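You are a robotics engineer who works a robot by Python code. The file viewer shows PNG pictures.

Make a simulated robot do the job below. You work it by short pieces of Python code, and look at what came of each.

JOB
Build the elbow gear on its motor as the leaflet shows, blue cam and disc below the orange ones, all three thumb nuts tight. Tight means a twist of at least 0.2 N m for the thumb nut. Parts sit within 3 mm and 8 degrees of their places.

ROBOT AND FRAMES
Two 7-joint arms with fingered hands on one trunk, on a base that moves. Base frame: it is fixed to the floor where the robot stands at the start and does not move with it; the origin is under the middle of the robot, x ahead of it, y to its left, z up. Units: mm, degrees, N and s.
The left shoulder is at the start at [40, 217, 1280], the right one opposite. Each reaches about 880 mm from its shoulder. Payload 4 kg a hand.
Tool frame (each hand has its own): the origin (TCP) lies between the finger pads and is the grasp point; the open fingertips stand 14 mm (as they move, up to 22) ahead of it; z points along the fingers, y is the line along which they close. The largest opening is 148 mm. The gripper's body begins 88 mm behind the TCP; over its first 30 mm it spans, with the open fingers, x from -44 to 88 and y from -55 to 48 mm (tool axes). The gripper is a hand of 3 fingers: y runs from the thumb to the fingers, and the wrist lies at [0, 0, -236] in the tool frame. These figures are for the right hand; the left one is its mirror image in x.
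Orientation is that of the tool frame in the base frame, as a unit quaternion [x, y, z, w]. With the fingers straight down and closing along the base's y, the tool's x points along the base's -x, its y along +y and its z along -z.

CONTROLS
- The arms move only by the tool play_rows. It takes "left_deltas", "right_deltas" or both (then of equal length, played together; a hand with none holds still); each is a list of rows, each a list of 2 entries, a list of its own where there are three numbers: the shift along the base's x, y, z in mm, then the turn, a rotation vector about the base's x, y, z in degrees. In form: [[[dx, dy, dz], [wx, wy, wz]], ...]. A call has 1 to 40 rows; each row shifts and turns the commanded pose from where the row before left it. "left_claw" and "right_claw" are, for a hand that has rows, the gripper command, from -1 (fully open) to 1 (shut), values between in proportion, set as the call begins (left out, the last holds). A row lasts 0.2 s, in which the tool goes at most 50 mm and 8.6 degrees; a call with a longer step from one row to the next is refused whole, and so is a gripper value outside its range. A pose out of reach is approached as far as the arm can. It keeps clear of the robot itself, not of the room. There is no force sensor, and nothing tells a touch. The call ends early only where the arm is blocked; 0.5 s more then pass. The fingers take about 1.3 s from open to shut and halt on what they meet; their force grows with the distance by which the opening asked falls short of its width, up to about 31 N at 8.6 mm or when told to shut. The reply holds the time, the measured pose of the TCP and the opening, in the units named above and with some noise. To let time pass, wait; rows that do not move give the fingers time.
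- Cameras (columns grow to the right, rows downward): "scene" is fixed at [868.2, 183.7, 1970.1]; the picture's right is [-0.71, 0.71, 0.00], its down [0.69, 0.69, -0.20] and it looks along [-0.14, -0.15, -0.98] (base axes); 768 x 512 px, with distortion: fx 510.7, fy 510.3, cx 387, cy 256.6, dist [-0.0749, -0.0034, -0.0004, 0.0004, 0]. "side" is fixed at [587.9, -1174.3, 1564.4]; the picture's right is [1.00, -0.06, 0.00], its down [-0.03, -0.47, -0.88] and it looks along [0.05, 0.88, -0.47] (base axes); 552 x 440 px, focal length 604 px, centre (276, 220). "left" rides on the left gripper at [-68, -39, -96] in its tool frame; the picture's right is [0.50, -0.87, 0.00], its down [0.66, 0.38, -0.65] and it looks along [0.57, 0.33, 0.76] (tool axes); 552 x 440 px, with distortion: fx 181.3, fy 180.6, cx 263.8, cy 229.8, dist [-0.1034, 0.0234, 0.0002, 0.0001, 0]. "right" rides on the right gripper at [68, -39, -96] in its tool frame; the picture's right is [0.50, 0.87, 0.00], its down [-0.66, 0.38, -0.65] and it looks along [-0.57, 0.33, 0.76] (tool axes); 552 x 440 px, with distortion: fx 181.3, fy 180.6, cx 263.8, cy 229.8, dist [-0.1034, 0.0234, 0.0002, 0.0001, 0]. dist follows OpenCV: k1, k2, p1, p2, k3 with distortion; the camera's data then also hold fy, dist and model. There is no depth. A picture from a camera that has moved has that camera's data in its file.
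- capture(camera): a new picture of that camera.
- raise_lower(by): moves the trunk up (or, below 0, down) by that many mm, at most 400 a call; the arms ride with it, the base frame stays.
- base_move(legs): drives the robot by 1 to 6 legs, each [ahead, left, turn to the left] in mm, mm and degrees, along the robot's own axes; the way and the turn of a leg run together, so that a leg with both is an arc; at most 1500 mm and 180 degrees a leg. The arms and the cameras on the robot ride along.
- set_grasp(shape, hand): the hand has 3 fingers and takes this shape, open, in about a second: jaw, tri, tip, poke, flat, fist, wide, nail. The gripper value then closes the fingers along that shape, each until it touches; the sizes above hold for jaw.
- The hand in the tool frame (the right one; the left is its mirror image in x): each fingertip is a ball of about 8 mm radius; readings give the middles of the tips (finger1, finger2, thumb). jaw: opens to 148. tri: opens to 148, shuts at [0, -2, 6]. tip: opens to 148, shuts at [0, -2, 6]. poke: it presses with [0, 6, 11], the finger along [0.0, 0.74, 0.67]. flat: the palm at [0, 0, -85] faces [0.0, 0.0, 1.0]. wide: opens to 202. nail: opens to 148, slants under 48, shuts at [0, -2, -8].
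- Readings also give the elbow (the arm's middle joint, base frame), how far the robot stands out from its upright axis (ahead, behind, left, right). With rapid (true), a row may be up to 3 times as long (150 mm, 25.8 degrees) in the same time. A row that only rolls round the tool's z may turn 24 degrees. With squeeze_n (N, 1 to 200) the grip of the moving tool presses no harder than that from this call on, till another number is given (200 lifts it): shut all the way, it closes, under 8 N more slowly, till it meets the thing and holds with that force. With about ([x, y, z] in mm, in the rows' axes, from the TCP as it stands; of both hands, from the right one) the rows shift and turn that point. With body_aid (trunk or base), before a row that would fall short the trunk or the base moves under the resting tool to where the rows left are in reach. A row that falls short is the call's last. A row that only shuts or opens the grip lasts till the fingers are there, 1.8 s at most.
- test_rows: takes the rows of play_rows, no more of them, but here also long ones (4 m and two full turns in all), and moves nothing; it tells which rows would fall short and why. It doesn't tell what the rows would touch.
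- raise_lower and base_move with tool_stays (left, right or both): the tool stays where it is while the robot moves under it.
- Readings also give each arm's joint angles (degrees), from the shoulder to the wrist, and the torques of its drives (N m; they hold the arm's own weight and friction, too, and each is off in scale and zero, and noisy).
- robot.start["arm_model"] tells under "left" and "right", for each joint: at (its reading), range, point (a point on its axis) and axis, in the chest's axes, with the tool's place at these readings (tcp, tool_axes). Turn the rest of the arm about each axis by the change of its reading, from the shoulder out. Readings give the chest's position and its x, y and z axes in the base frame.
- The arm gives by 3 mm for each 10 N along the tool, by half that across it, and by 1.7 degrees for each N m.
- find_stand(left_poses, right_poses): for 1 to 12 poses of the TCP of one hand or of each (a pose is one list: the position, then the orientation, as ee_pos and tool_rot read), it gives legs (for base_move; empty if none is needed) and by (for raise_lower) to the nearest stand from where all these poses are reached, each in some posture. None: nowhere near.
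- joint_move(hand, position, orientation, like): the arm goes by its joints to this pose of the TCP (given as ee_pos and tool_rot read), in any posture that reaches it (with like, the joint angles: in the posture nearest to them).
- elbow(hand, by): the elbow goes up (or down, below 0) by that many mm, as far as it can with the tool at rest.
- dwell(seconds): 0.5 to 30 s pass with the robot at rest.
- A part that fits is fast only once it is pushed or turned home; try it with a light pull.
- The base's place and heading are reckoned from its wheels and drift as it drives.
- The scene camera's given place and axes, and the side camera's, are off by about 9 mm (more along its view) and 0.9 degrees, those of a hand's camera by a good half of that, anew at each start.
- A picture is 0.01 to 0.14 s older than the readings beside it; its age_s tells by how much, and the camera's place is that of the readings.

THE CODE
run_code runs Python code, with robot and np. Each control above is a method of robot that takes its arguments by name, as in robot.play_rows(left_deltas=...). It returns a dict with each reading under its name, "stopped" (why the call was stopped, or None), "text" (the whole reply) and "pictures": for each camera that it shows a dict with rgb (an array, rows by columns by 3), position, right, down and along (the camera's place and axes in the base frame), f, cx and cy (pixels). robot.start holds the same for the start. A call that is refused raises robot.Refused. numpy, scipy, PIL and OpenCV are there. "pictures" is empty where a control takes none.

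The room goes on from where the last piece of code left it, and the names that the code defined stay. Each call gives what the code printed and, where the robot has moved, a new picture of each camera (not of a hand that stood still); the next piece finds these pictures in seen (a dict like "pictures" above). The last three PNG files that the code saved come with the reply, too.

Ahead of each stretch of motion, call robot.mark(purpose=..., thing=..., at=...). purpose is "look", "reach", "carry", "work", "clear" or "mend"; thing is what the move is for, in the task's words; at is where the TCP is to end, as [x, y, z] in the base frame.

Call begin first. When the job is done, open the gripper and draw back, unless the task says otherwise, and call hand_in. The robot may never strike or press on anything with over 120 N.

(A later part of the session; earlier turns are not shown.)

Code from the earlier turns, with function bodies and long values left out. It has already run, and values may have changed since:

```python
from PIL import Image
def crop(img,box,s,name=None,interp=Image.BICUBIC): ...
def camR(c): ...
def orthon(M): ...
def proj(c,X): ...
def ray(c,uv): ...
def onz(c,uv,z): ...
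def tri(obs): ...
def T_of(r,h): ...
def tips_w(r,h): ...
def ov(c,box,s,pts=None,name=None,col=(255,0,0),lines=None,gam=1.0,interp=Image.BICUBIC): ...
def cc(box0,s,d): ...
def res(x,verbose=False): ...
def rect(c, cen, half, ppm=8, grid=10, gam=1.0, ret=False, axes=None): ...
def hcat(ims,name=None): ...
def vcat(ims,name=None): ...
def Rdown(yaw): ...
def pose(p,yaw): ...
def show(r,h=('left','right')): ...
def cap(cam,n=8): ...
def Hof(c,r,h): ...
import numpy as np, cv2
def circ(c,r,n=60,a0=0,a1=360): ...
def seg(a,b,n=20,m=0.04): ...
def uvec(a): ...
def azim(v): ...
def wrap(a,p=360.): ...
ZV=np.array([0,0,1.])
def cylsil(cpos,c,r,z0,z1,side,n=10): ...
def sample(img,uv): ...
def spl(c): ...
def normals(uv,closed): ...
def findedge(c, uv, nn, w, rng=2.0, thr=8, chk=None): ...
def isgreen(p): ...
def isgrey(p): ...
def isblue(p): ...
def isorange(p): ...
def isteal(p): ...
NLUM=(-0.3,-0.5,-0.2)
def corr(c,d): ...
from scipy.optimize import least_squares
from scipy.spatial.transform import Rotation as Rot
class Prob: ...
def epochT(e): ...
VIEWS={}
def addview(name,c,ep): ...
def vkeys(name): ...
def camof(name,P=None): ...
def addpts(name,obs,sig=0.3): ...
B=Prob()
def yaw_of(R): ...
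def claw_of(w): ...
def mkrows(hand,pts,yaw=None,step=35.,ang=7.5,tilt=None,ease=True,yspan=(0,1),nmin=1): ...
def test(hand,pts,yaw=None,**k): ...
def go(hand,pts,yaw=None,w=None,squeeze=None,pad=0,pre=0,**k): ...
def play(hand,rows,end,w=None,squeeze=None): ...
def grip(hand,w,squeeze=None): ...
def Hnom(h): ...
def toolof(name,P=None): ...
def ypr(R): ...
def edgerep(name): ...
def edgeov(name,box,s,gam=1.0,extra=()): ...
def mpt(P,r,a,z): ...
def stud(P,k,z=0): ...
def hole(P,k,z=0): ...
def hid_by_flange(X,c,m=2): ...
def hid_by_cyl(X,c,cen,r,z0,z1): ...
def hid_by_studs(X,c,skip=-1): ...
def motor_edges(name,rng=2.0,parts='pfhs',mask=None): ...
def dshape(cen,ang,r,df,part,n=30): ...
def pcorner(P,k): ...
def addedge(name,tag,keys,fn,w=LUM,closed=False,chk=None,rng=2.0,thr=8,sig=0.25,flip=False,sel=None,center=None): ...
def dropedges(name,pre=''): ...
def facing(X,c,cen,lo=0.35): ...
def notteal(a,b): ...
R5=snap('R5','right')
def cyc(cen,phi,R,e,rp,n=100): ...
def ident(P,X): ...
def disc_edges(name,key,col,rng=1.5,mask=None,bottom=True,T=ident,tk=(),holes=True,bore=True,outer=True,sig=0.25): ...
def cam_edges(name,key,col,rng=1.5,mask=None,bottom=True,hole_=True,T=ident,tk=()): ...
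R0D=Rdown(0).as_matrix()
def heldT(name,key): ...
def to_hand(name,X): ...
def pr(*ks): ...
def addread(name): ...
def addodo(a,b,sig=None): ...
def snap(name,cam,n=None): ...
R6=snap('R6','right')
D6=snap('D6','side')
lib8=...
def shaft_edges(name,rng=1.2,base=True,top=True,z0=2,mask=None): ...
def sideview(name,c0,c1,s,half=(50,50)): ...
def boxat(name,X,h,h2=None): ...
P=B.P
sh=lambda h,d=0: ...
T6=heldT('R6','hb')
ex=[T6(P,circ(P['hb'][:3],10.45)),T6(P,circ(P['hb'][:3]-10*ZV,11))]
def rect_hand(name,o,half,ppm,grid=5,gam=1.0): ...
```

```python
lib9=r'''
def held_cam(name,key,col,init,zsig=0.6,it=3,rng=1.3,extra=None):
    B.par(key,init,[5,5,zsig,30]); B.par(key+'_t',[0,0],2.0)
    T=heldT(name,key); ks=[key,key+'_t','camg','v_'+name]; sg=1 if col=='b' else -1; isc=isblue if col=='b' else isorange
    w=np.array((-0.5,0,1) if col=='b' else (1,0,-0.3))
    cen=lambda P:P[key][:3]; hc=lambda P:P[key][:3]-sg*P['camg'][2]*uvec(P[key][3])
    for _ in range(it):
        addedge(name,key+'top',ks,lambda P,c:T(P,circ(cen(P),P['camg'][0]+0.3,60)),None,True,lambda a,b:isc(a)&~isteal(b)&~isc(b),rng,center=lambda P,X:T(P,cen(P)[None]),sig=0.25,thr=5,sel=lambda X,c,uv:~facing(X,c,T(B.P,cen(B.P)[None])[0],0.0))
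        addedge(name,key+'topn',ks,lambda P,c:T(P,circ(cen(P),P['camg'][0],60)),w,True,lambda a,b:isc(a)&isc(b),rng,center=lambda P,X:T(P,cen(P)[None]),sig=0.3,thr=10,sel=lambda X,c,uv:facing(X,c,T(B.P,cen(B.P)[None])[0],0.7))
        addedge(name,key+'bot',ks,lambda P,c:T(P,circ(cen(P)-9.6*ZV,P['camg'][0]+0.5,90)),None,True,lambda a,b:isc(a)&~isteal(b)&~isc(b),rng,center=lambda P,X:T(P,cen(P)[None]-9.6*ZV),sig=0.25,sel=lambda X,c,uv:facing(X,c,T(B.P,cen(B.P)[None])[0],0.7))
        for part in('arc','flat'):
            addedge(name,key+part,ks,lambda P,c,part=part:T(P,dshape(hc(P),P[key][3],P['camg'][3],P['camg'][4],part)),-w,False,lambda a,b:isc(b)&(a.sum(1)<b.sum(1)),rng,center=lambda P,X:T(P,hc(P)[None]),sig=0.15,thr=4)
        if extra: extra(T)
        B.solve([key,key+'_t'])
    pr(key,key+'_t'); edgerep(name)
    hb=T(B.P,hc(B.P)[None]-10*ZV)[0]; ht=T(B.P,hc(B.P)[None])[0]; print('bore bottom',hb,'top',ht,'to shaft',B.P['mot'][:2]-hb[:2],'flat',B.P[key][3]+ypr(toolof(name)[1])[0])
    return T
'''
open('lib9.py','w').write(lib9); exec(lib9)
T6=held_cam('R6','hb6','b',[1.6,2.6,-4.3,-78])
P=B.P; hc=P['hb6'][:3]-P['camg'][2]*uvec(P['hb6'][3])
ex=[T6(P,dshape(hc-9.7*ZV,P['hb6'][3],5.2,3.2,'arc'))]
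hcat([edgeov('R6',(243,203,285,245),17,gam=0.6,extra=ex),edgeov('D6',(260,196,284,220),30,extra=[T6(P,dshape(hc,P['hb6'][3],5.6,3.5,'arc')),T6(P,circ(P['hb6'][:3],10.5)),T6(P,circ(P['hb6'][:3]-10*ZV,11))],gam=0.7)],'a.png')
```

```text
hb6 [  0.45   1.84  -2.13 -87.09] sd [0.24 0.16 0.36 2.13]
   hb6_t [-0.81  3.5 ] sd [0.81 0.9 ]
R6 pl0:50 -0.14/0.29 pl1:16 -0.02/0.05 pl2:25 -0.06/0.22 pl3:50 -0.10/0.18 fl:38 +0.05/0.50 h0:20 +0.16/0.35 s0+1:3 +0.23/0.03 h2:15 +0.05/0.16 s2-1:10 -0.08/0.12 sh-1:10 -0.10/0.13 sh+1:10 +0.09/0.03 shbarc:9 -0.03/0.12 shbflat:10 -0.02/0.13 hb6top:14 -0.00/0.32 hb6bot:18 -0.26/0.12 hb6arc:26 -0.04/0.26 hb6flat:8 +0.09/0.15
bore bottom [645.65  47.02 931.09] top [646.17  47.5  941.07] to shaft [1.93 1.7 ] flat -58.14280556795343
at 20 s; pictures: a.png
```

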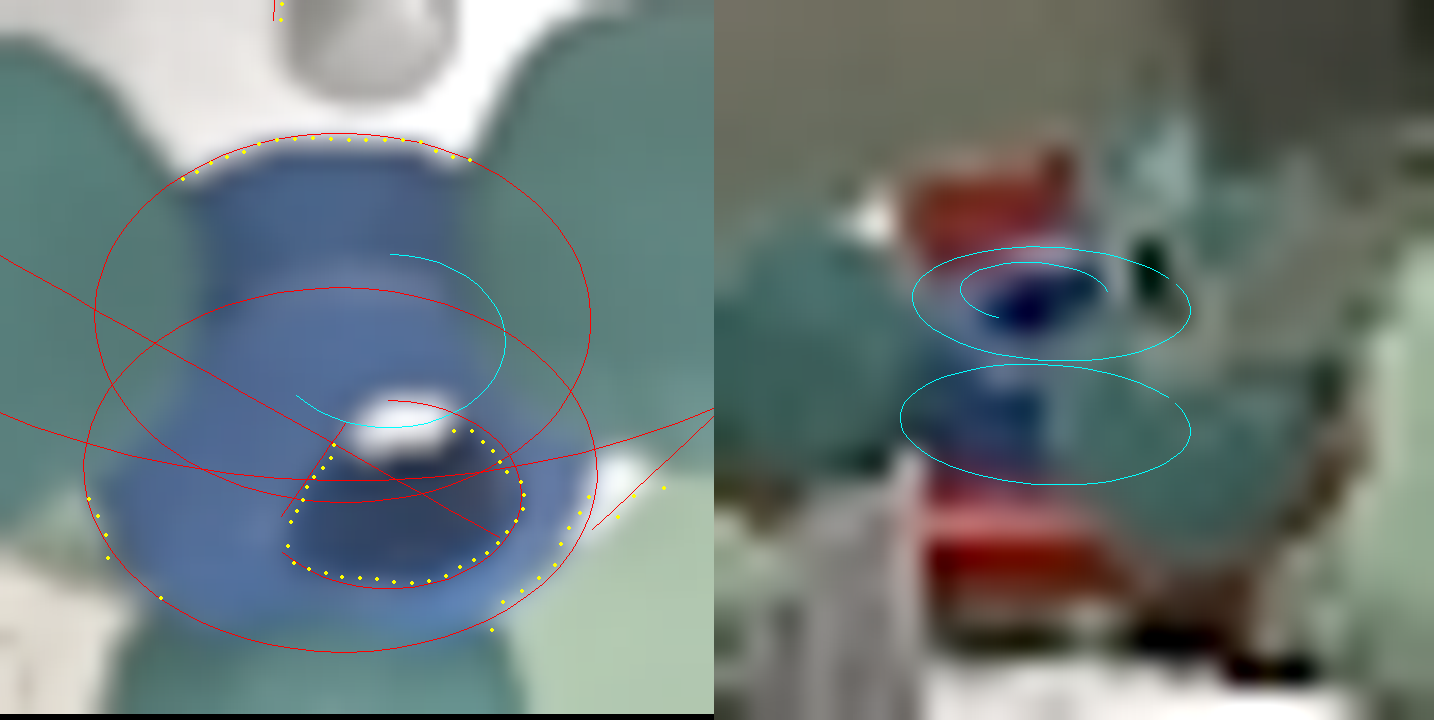

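```python
lib10=r'''
from scipy.ndimage import gaussian_filter, binary_dilation, binary_erosion
def tolin(x): return (np.clip(x,0,255)/255.)**2.2
def togam(x): return 255*np.clip(x,1e-5,None)**(1/2.2)
PSF={'right':0.75,'left':1.1,'side':0.45,'scene':0.55}
def sd_cam(Y,g,sg):
    # local frame: flat faces +x, origin at the outer circle's centre; returns (outer, bore) signed distances
    r=np.hypot(Y[...,0],Y[...,1]); x=Y[...,0]+sg*g['e']
    return r-g['R'],np.maximum(np.hypot(x,Y[...,1])-g['rh'],x-g['df'])
def synth_cam(c,box,Rw,ow,g,sg,ss=4):
    xs=box[0]+(np.arange((box[2]-box[0])*ss)+.5)/ss; ys=box[1]+(np.arange((box[3]-box[1])*ss)+.5)/ss
    key=(c['name'],box,ss)
    if key not in RAYC:
        U,V=np.meshgrid(xs,ys); RAYC[key]=(ray(c,np.c_[U.ravel(),V.ravel()])@camR(c).T).reshape(len(ys),len(xs),3)
    v=RAYC[key]@camR(c)@Rw; o=(c['position']-ow)@Rw; px=np.linalg.norm(o)/c['f']/ss*0.5
    at=lambda z:o+v*((z-o[2])/v[...,2])[...,None]; S=lambda d:1/(1+np.exp(np.clip(d/px*1.5,-30,30)))
    ch=g['ch']; Y=at(0.); so,sb=sd_cam(Y,g,sg); top=S(so+ch)*S(-sb+g['chb']); inb=S(sb-g['chb'])
    zs=np.r_[-ch,-np.linspace(2,g['h']-2,5),-g['h']+ch]; so2=np.min([sd_cam(at(z),g,sg)[0] for z in zs]+[so+ch],0); body=S(so2)
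    sb2=np.max([sd_cam(at(z),g,sg)[1] for z in(-g['chb'],-g['h']+g['chl'])]+[sb-g['chb']],0); thru=S(sb2)
    side=np.clip(body-S(so+ch),0,1)
    return dict(top=top,bore=np.clip(inb-thru,0,1),thru=thru,side=side,bg=1-body),Y
RAYC={}
def down(a,ss,sig): 
    a=gaussian_filter(a,sig*ss,mode='nearest'); return a.reshape(a.shape[0]//ss,ss,a.shape[1]//ss,ss).mean((1,3))
def photofit(c,box,L,mask,ss=4,order=dict(top=1,bore=1,thru=0,side=1,bg=1)):
    """layers -> best colours (linear light) -> residual in gamma units"""
    img=c['f32'][box[1]:box[3],box[0]:box[2]].astype(float); lin=tolin(img); H,W=mask.shape
    yy,xx=np.mgrid[-1:1:H*1j,-1:1:W*1j]; cols=[]
    for k,a in L.items():
        a=down(a,ss,PSF[c['cam']]); cols.append(a)
        if order.get(k,0)>=1: cols+=[a*xx,a*yy]
        if order.get(k,0)>=2: cols+=[a*xx*xx,a*yy*yy,a*xx*yy]
    A=np.stack(cols,-1); pred=np.zeros_like(lin); res=np.zeros_like(lin)
    for ch in range(3):
        w=(255/2.2*np.maximum(lin[...,ch],0.012)**(1/2.2-1))*mask
        M=(A*w[...,None]).reshape(-1,A.shape[-1]); co=np.linalg.solve(M.T@M+0.5*np.eye(M.shape[1]),M.T@(lin[...,ch]*w).ravel())
        pred[...,ch]=A@co; res[...,ch]=(pred[...,ch]-lin[...,ch])*w
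    return res[mask>0].ravel(),togam(pred)
def fitcam_photo(name,key,col,g,free='xyat',zsig=0.3,tsig=4,inner=False,gfree=(),show=None,T=None):
    c=camof(name); sg=1 if col=='b' else -1
    if T=='world': p,A=np.zeros(3),np.eye(3)
    else: p,R=toolof(name); A=R@R0D.T
    x0=np.r_[B.P[key],B.P.get(key+'_t',[0,0]),[g[k] for k in gfree]]; box=boxat(name,p+A@(x0[:3]-3*ZV),19,19)
    def layers(x):
        gg=dict(g); gg.update(zip(gfree,x[6:])); Rw=A@(Rot.from_rotvec(np.radians([x[4],x[5],0]))*Rot.from_euler('z',x[3],degrees=True)).as_matrix()
        return synth_cam(c,box,Rw,p+A@x[:3],gg,sg)[0]
    img=c['f32'][box[1]:box[3],box[0]:box[2]]; teal=isteal(img.reshape(-1,3)).reshape(img.shape[:2])
    L=layers(x0); body=down(1-L['bg'],4,0.01)>0.5
    mask=(binary_dilation(body,iterations=2)&~binary_dilation(teal&~binary_erosion(down(L['bore']+L['thru'],4,0.01)>0.3),iterations=2)).astype(float)
    def f(x):
        r=photofit(c,box,layers(x),mask,order=dict(top=1,bore=1,thru=0,side=1,bg=2))[0]/6.
        return np.r_[r/3,(x[2]-x0[2])/zsig,x[4:6]/tsig]
    s=least_squares(f,x0,diff_step=None,x_scale=np.r_[.2,.2,.2,3,2,2,[.2]*len(gfree)],jac=lambda x:np.array([(f(x+d)-f(x-d))/(2*d.sum()) for d in np.diag(np.r_[.05,.05,.05,.7,.4,.4,[.05]*len(gfree)])]).T,loss='soft_l1',f_scale=0.5,max_nfev=15)
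    x=s.x; r,pred=photofit(c,box,layers(x),mask,order=dict(top=1,bore=1,thru=0,side=1,bg=2)); print(name,key,x,'rms',r.std())
    up=lambda a:Image.fromarray((255*(np.clip(a,0,255)/255)**0.7).astype(np.uint8)).resize((380,380),Image.BICUBIC)
    return x,hcat([up(img),up(pred*mask[...,None]),up((128+4*(pred-img))*mask[...,None])])
'''
open('lib10.py','w').write(lib10); exec(lib10)
G=dict(R=11,e=2.3,rh=5.2,df=3.2,h=10,ch=0.5,chb=0.4,chl=0.4)
x3,i3=fitcam_photo('R3','bcam','b',G,tsig=0.01,zsig=0.01,T='world',gfree=('R','e','rh','df','h'))
x4,i4=fitcam_photo('R4','bcam','b',G,tsig=0.01,zsig=0.01,T='world',gfree=('R','e','rh','df','h'))
G.update(zip(('R','e','rh','df','h'),(x3[6:]+x4[6:])/2))
x5,i5=fitcam_photo('R5','hb','b',G,zsig=0.05)
B.P['hb6'][:]=[1.6,2.6,-4.4,-82]; B.P['hb6_t'][:]=0
x6,i6=fitcam_photo('R6','hb6','b',G,zsig=0.05)
vcat([i4,i5,i6],'a.png')
```

```text
R3 bcam [ 948.37 -271.71  830.85   40.21   -0.     -0.     10.85    2.56    5.33    3.42   12.13] rms 4.9337616846342
R4 bcam [ 948.39 -271.84  830.85   39.17   -0.      0.     10.98    2.2     5.35    3.04   10.69] rms 6.73959398789845
R5 hb [  1.69   2.29  -4.09 -97.33  -0.09   1.23] rms 4.646425927572871
R6 hb6 [   2.21    3.04   -4.37 -100.01   -1.78   -0.97] rms 14.157157250433649
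at 20 s; pictures: a.png
```

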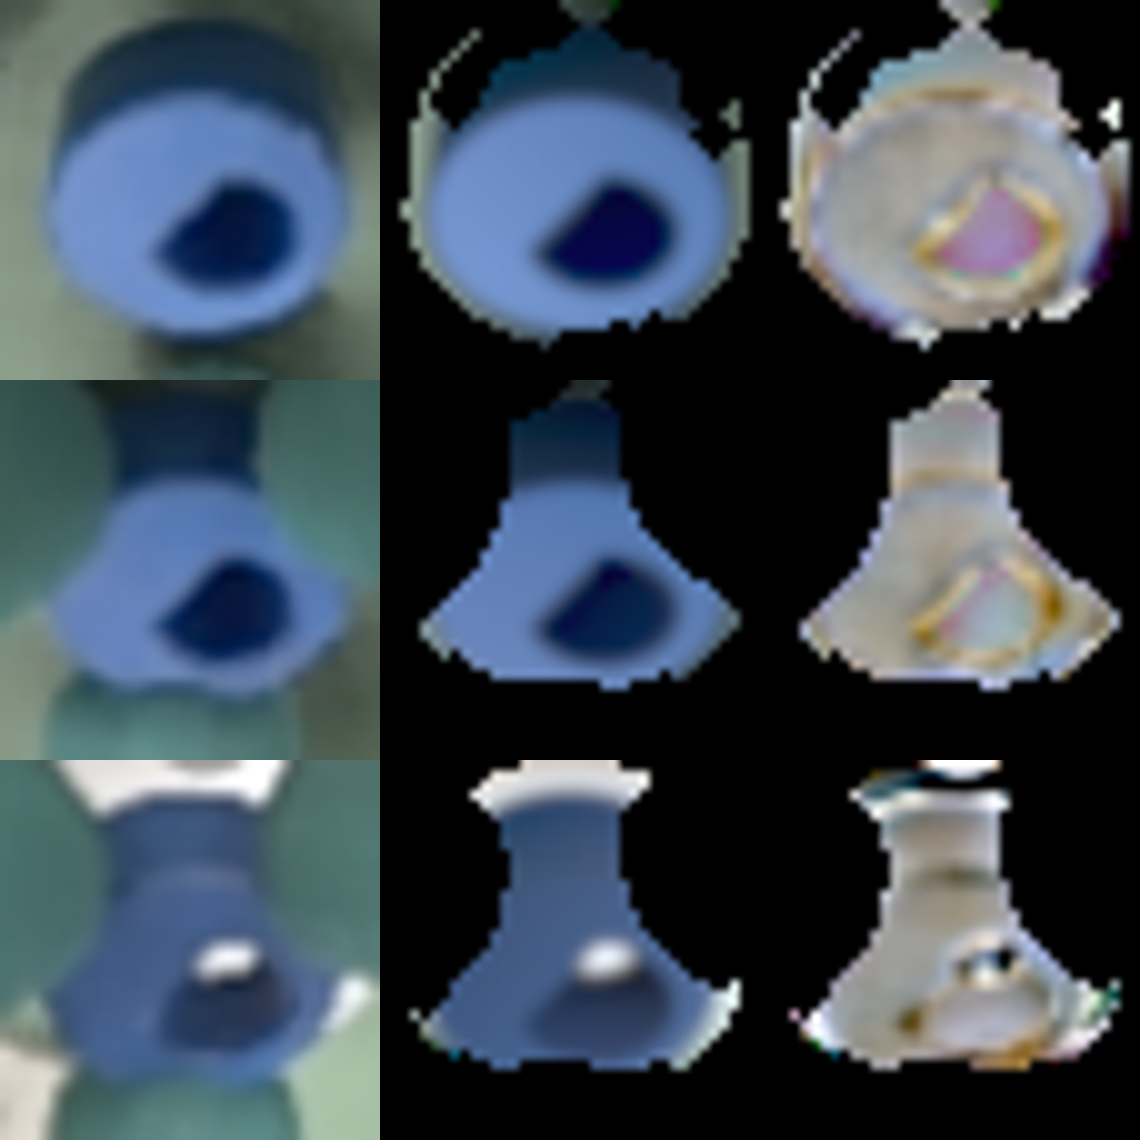

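```python
c=cap('right',40)
def enh(c,box,s,lo,hi,ch=None,interp=cv2.INTER_CUBIC):
    a=c['f32'][box[1]:box[3],box[0]:box[2]].astype(np.float32)
    if ch is not None: a=np.repeat((a@np.array(ch,np.float32))[...,None],3,2)
    a=cv2.resize(a,None,fx=s,fy=s,interpolation=interp)
    return Image.fromarray(np.clip((a-lo)/(hi-lo)*255,0,255).astype(np.uint8))
bx=(245,212,281,244)
vcat([hcat([enh(c,bx,20,25,75,(0.2,0.5,0.3)),enh(c,bx,20,20,85,(-1,0,1))]),hcat([enh(R5,bx,20,0,120,(0.2,0.5,0.3)),enh(R5,bx,20,20,120,(-1,0,1))])],'a.png')
```

```text
at 20 s; pictures: a.png
```

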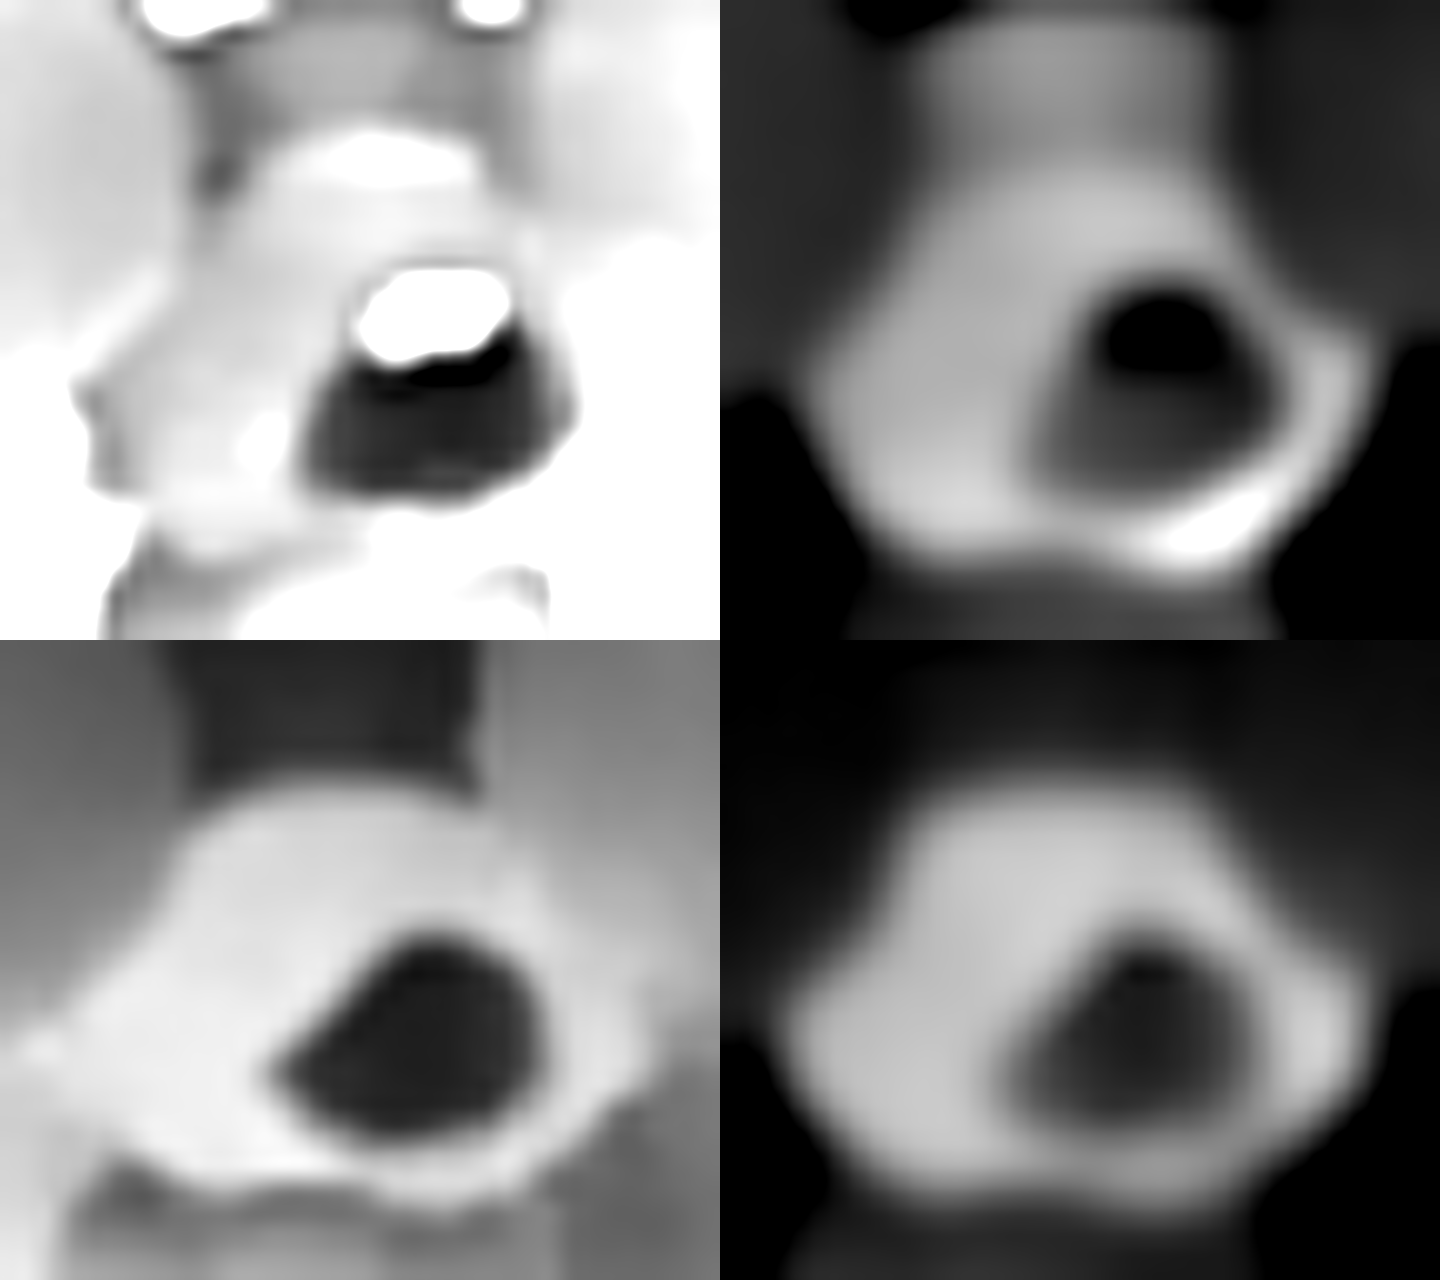

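```python
r=go('right',[[648.4,44.5,918.5]],14.4,step=10,ang=6)
R7=snap('R7','right',16); D7=snap('D7','side'); addodo('R6','R7',0.6)
for it in range(2):
    motor_edges('R7',2.0 if it==0 else 1.3); B.solve(['v_R7','v_R6','mot','zm','he_right'])
edgerep('R7'); print(toolof('R7')[0],ypr(toolof('R7')[1])); pr('mot','zm','he_right')
bx=(245,212,281,244)
vcat([hcat([ov(R7,(240,198,286,244),15,gam=0.6),enh(R7,bx,20,15,85,(0.2,0.5,0.3))])],'a.png')
hcat([ov(D7,(248,196,294,244),16,gam=0.8),rect_hand('R7',[1.9,2.7,-4.4],14,24,gam=0.6)],'b.png')
```

```text
stopped None t 21.2 base [236.3, -66.6, 26.1] chest [245.7, -61.2, 1068.2]
right [648.   42.8 920.1] yaw,ty,tx [14.36  0.17 -0.48] open 18.2 elbow [735.5, -222.4, 1128.6]
   q [99.5, 27.6, -84.8, 115.4, -117.4, 116.9, 151.3] tau [13.87, -0.81, 6.31, -3.24, -0.02, 0.13, -0.39] tips [[14.5, 10.0, 5.5], [-14.7, 8.5, 4.7], [-0.6, -13.9, 5.1]]
   rows 3 cmd [648.4  44.5 918.5] 14.4 meas-cmd [-0.4 -1.7  1.6]
R7 tool from camera [647.67  42.08 919.35] [14.38  0.15 -0.32] -cmd [-0.73 -2.42  0.85]
R7 pl0:50 -0.14/0.19 pl1:10 -0.03/0.07 pl2:27 +0.03/0.08 pl3:50 -0.08/0.14 fl:45 +0.12/0.33 h0:20 +0.18/0.39 s0-1:4 -0.01/0.19 h1:4 -0.15/0.12 h2:18 -0.17/0.32 s2-1:10 +0.00/0.17 s2+1:5 +0.09/0.49
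[647.66  42.93 919.79] [14.42  0.2  -0.26]
   mot [647.59  48.73  21.23] sd [0.03 0.04 0.03]
   zm [881.3] sd [0.06]
   he_right [ 2.08 -4.76 -2.54  0.02 -0.06  0.94] sd [0.04 0.03 0.06 0.01 0.01 0.01]
at 21 s; pictures: scene, right, side, a.png, b.png
```

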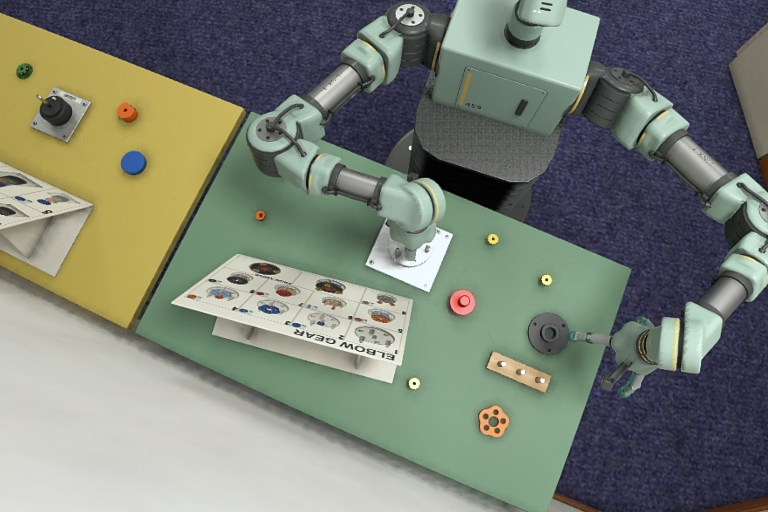

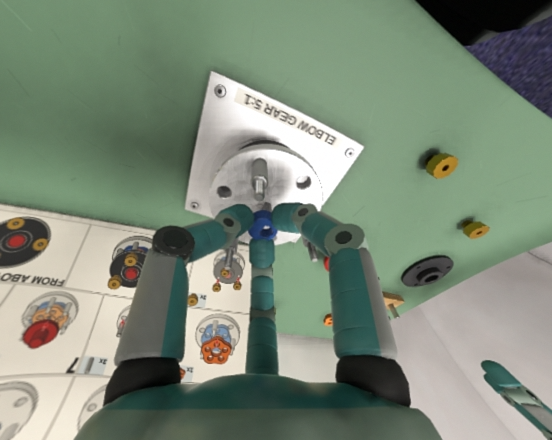

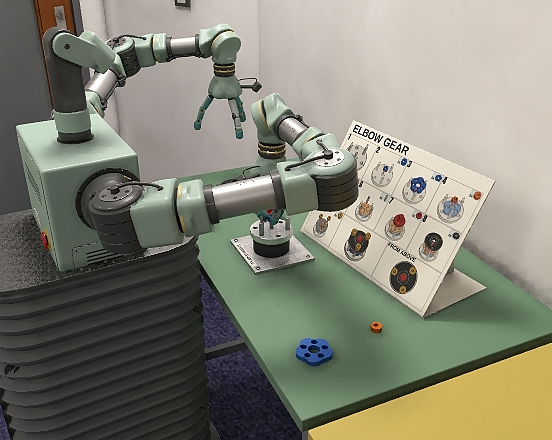

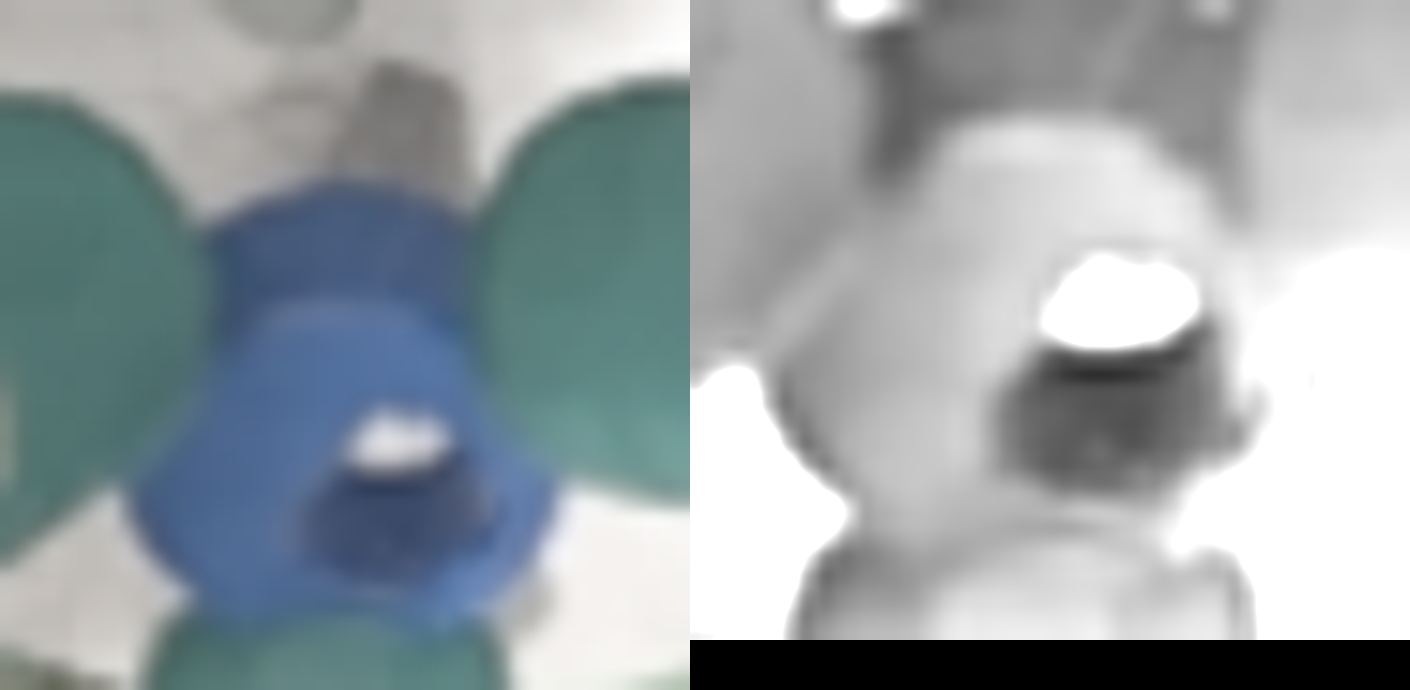

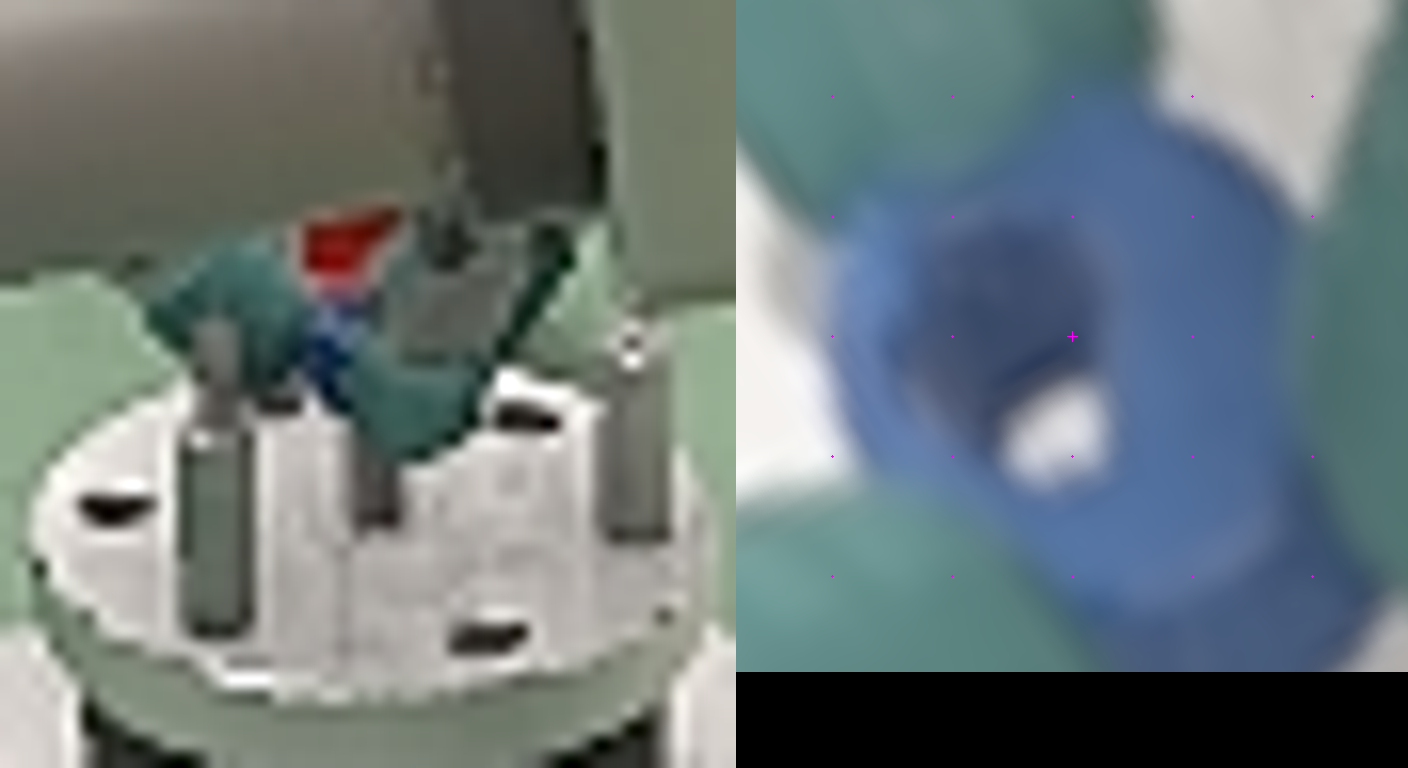

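```python
r=go('right',[[648.3,45.5,917.5],[648.3,45.5,916],[648.3,45.5,911.5]],20.2,step=1.5,ang=4,yspan=(0,0.35))
R8=snap('R8','right',12); D8=snap('D8','side')
def locate(name,prev=None,rng=2.0,parts='pfhs',mask=None):
    if prev: addodo(prev,name,0.8)
    B.solve(['v_'+name])
    for it in range(3):
        motor_edges(name,rng if it==0 else 1.3,parts,mask); B.solve(['v_'+name])
    if prev: B.terms.pop(('odo',prev,name)); B.solve(['v_'+name])
    p,R=toolof(name); print(name,'tool',p,ypr(R),'-cmd',p-VIEWS[name]['read']['cmd'][VIEWS[name]['cam']][0],'sd',B.sd['v_'+name][:3]); return p,R
locate('R8','R7')
hcat([ov(R8,(240,198,286,244),15,gam=0.6),ov(D8,(248,196,294,244),15,gam=0.8)],'a.png')
```

```text
stopped None t 23.0 base [236.3, -66.6, 26.1] chest [245.8, -61.3, 1068.2]
right [648.3  44.  912.2] yaw,ty,tx [20.15  0.34 -0.06] open 18.7 elbow [733.3, -223.1, 1121.9]
   q [99.0, 27.8, -85.6, 115.7, -117.4, 115.4, 146.4] tau [14.38, -1.91, 5.4, -4.05, 0.06, 0.01, -0.37] tips [[14.5, 10.0, 5.5], [-13.9, 10.2, 5.0], [-0.6, -13.9, 5.1]]
   rows 7 cmd [648.3  45.5 911.5] 20.2 meas-cmd [ 0.  -1.5  0.7]
R8 tool from camera [647.12  43.78 912.02] [20.17  0.22  0.11] -cmd [-1.18 -1.72  0.52]
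R8 tool [647.88  43.98 912.42] [20.15  0.32  0.06] -cmd [-0.42 -1.52  0.92] sd [0.09 0.11 0.07]
at 23 s; pictures: scene, right, side, a.png
```

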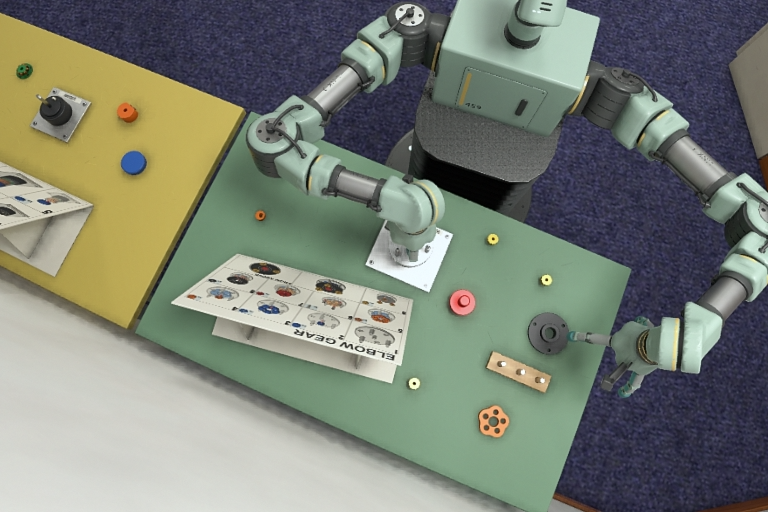

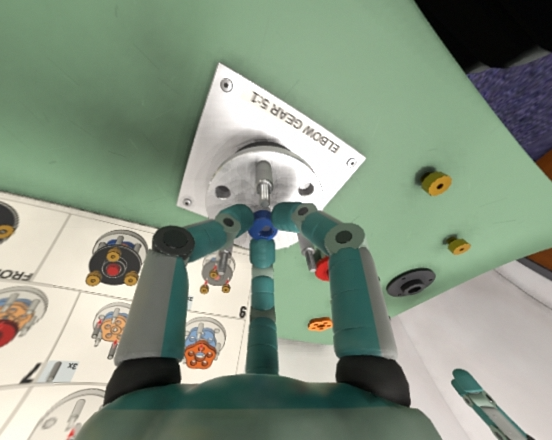

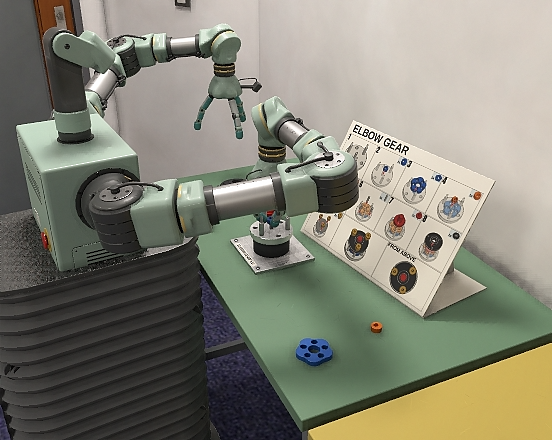

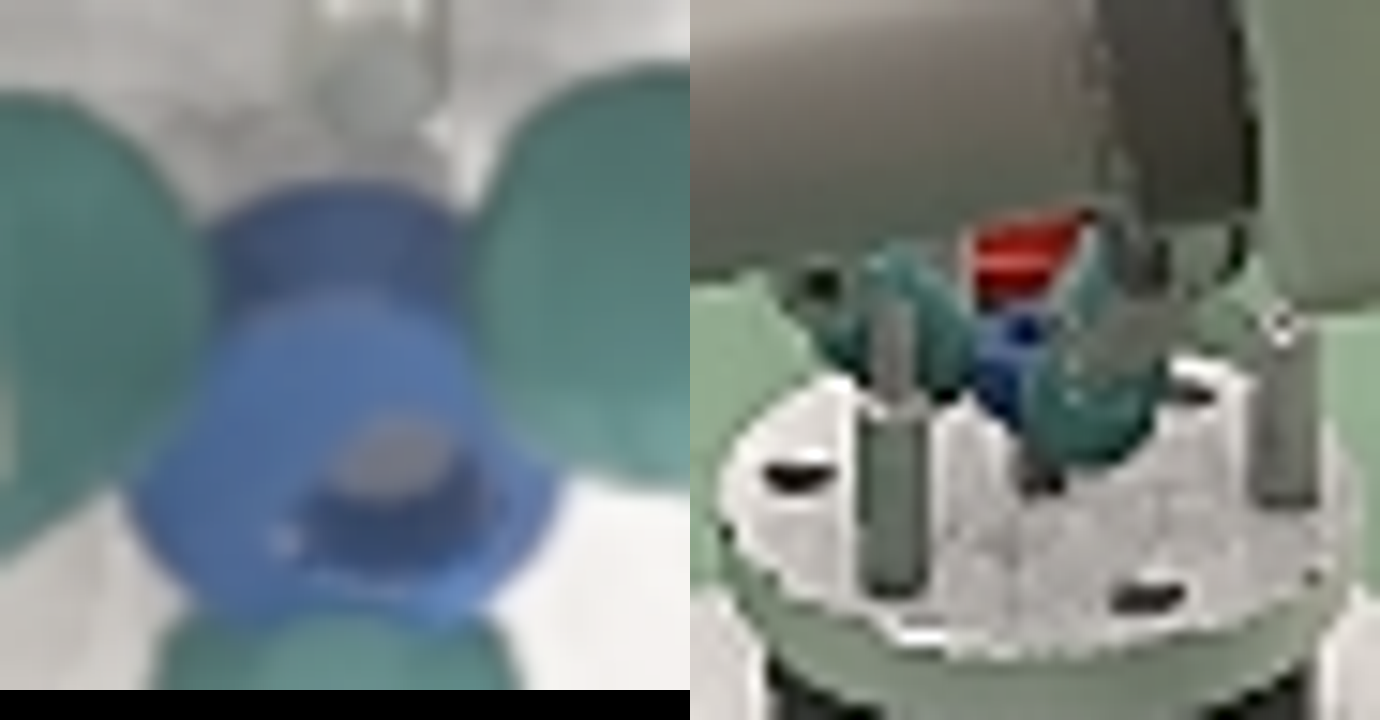

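```python
r=go('right',[[648.2,45.5,893.5]],20.2,step=3)
R9=snap('R9','right',12); D9=snap('D9','side')
locate('R9','R8')
hcat([ov(R9,(235,198,291,254),13,gam=0.6),ov(D9,(248,196,294,244),15,gam=0.8)],'a.png')
```

```text
stopped None t 24.7 base [236.3, -66.6, 26.1] chest [245.9, -61.3, 1068.2]
right [648.3  44.2 895.9] yaw,ty,tx [20.15  0.34 -0.06] open 18.7 elbow [737.5, -221.5, 1111.8]
   q [97.1, 27.9, -86.3, 116.5, -118.9, 114.2, 147.5] tau [12.16, -2.27, 5.44, -2.9, 0.28, 0.08, -0.36] tips [[14.6, 8.9, 4.9], [-15.3, 8.9, 5.2], [-0.6, -13.9, 5.1]]
   rows 8 cmd [648.2  45.5 893.5] 20.2 meas-cmd [ 0.1 -1.3  2.4]
R9 tool from camera [647.3  45.5 896.4] [20.03  0.32  0.07] -cmd [-0.9  0.   2.9]
R9 tool [647.57  43.88 896.19] [20.1   0.35  0.06] -cmd [-0.63 -1.62  2.69] sd [0.09 0.1  0.07]
at 25 s; pictures: scene, right, side, a.png
```

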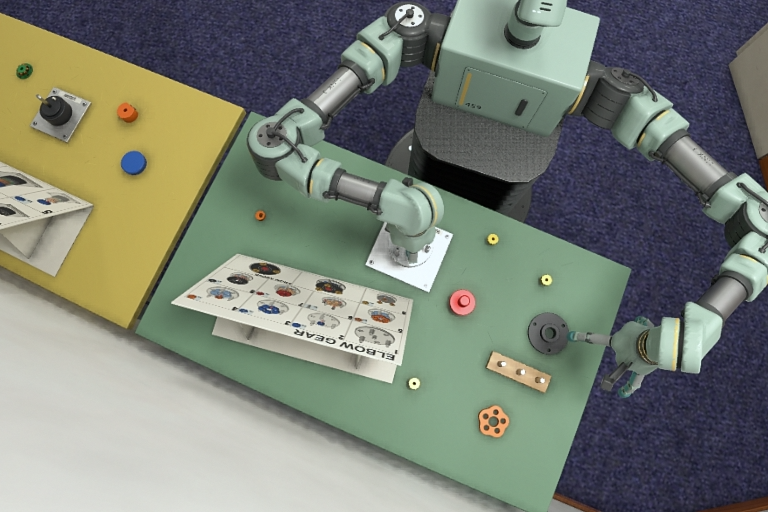

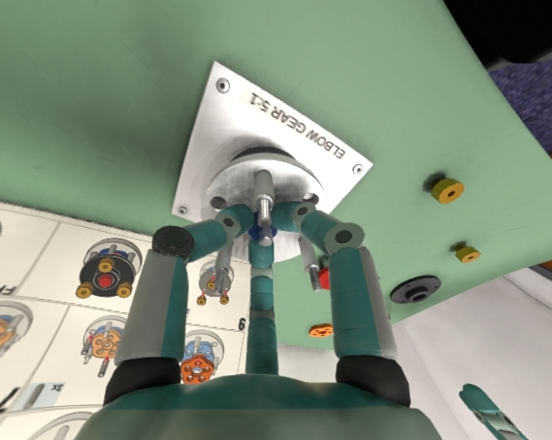

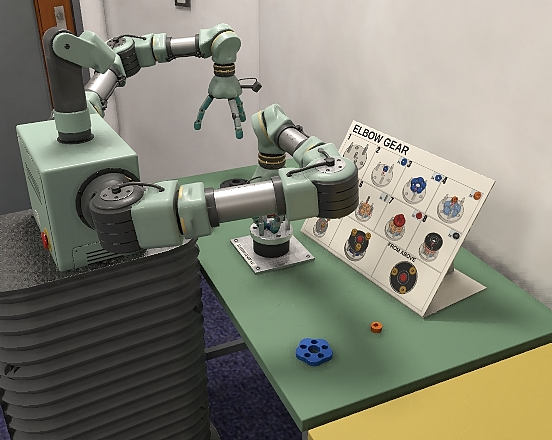

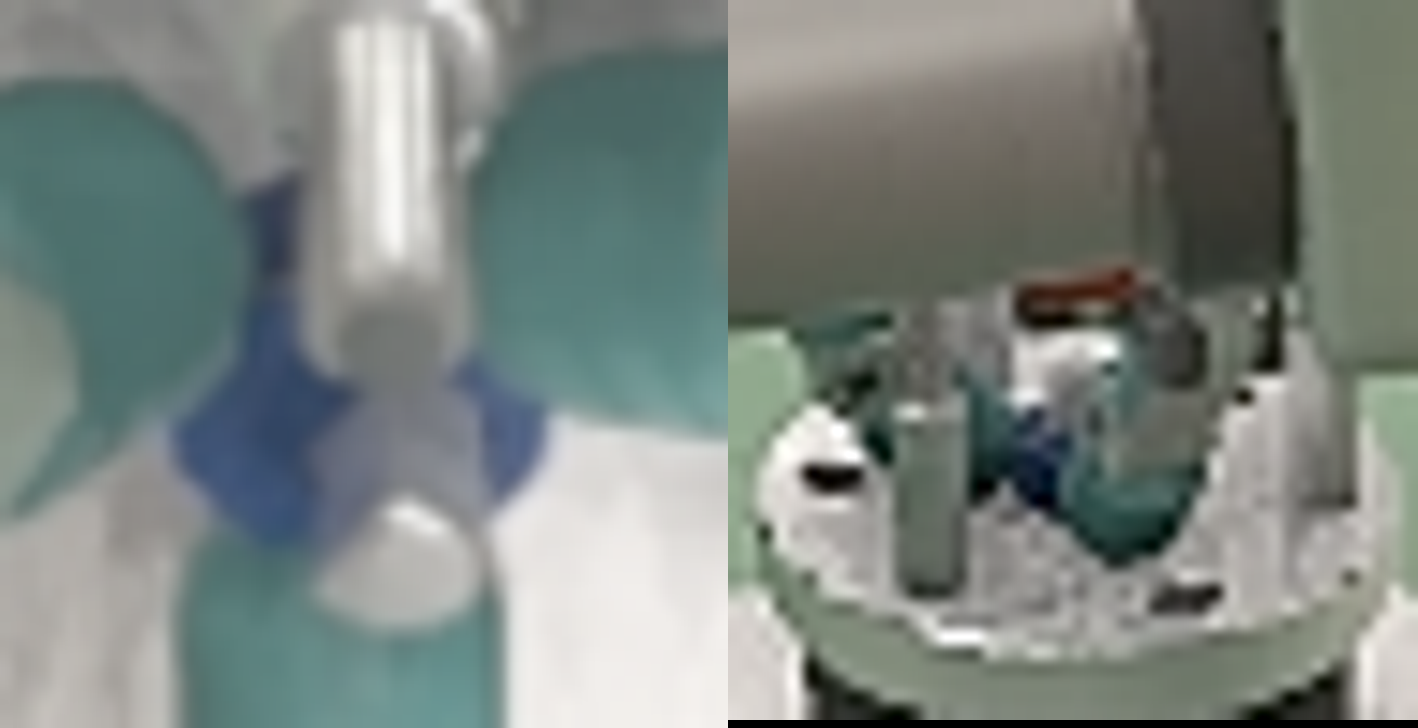

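```python
robot.mark(purpose='clear',thing='blue cam',at=[648,40,955])
r=go('right',[[648.2,45.5,925],[650,38,955]],24,w=34,pre=2,step=22)
R10=snap('R10','right',12); D10=snap('D10','side')
locate('R10',rng=3)
P=B.P; B.par('bcs',[*mpt(P,2.3,-90,P['zm'][0]+10),-68.8],[1,1,3,5])
for it in range(3):
    cam_edges('R10','bcs','b',hole_=False,mask=lambda X,c,uv:~hid_by_cyl(X,c,B.P['mot'],6,880,904)); cam_edges('D10','bcs','b',1.0,hole_=False,mask=lambda X,c,uv:~hid_by_cyl(X,c,B.P['mot'],7,880,904)); B.solve(['bcs'])
pr('bcs'); print(B.P['bcs'][:3]-mpt(P,0,0,P['zm'][0]))
hcat([edgeov('R10',boxat('R10',B.P['bcs'][:3],25),14),edgeov('D10',boxat('D10',B.P['bcs'][:3],25),14)],'a.png')
```

```text
stopped None t 27.3 base [236.3, -66.6, 26.1] chest [245.5, -61.4, 1068.2]
right [649.8  36.2 956.8] yaw,ty,tx [24.01  0.22 -0.05] open 35.1 elbow [728.5, -232.8, 1155.4]
   q [104.4, 28.6, -84.3, 114.0, -113.3, 118.4, 139.1] tau [14.68, -2.29, 5.36, -4.28, 0.04, 0.19, -0.31] tips [[22.3, 12.1, 6.0], [-22.6, 12.0, 5.9], [-0.2, -25.3, 6.3]]
   rows 6 cmd [650.  38. 955.] 24 meas-cmd [-0.2 -1.8  1.8]
R10 tool from camera [649.17  36.86 955.04] [24.09  0.17 -0.02] -cmd [-0.83 -1.14  0.04]
R10 tool [649.88  36.28 955.84] [24.04  0.23 -0.06] -cmd [-0.12 -1.72  0.84] sd [0.13 0.15 0.1 ]
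   bcs [648.24  47.09 891.72 -68.8 ] sd [0.12 0.16 0.32 5.  ]
[ 0.64 -1.64 10.42]
at 27 s; pictures: scene, right, side, a.png
```

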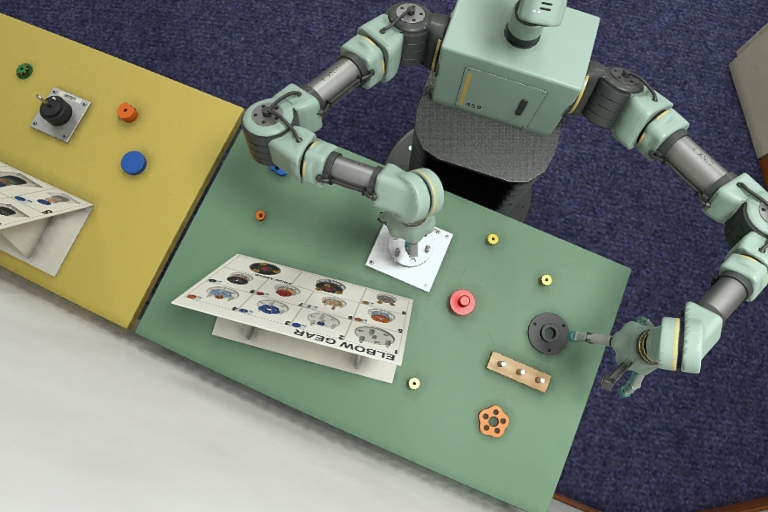

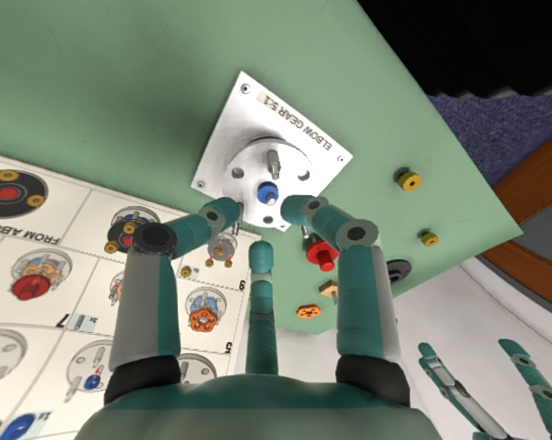

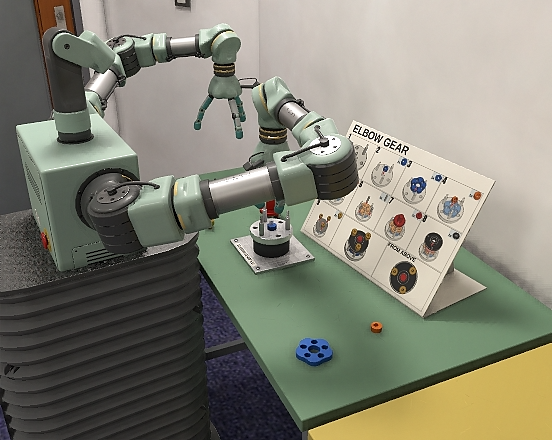

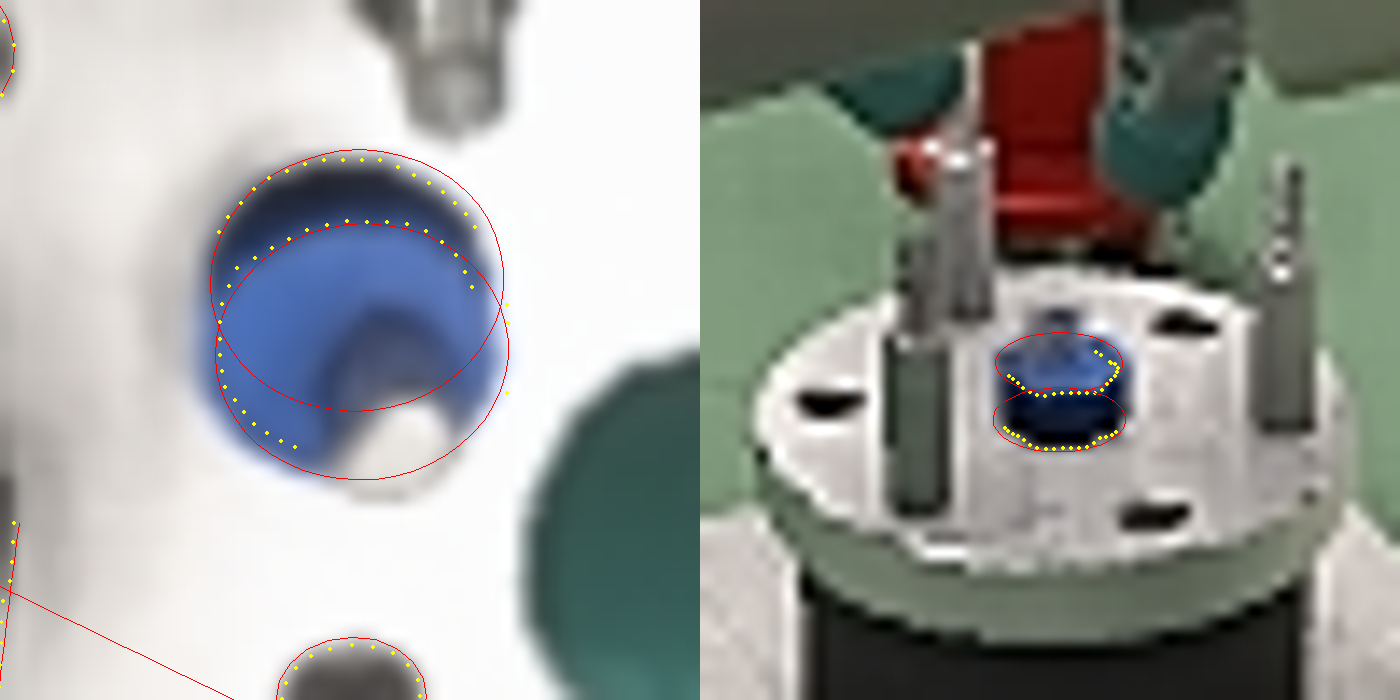

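```python
bd=B.P['bdisc']; print(bd)
ty=Rdown(30).apply([0,1,0]); tgt=bd[:3]+1.5*ty+[1.2,1.3,0]; print(tgt)
robot.mark(purpose='reach',thing='blue disc',at=[float(tgt[0]),float(tgt[1]),835])
r=go('right',[[665,-60,965],[tgt[0],tgt[1],930],[tgt[0],tgt[1],870],[tgt[0],tgt[1],846]],30,w=82,step=42)
R11=snap('R11','right',12); D11=snap('D11','side')
for it in range(3):
    disc_edges('R11','bdisc','b',3 if it==0 else 1.3); B.solve(['v_R11'])
edgerep('R11'); print(to_hand('R11',B.P['bdisc'][:3]),toolof('R11')[0],ypr(toolof('R11')[1]))
hcat([edgeov('R11',boxat('R11',B.P['bdisc'][:3],75,60),6),edgeov('D11',boxat('D11',B.P['bdisc'][:3],45),8)],'a.png')
```

```text
[ 707.04 -317.87  830.98   11.99]
[ 707.49 -315.27  830.98]
stopped None t 31.4 base [236.3, -66.6, 26.1] chest [245.2, -62.3, 1069.0]
right [ 708.1 -316.7  846.6] yaw,ty,tx [29.91  0.36  0.02] open 81.4 elbow [558.9, -555.0, 1070.5]
   q [102.7, 90.2, -99.7, 128.6, -125.0, 113.0, 87.6] tau [4.81, -4.01, 5.57, -2.51, -0.01, 0.25, -0.34] tips [[41.4, 24.1, 6.3], [-42.1, 24.3, 6.0], [0.4, -49.3, 5.3]]
   rows 14 cmd [ 707.49 -315.27  846.  ] 30 meas-cmd [ 0.61 -1.43  0.6 ]
R11 tool from camera [ 706.11 -316.26  844.26] [29.86  0.43 -0.04] -cmd [-1.38 -0.99 -1.74]
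R11 bdisctop:91 -0.01/0.40 bdiscbot:18 -0.02/0.26 bdiscbore:40 -0.09/0.24 bdisch0:24 -0.05/0.24 bdisch1:24 +0.02/0.32 bdisch2:24 -0.05/0.15 bdisch3:24 -0.11/0.26 bdisch4:23 -0.15/0.33
[ -0.58  -1.98 -15.82] [ 706.66 -315.86  846.79] [29.95  0.37  0.  ]
at 31 s; pictures: scene, right, side, a.png
```

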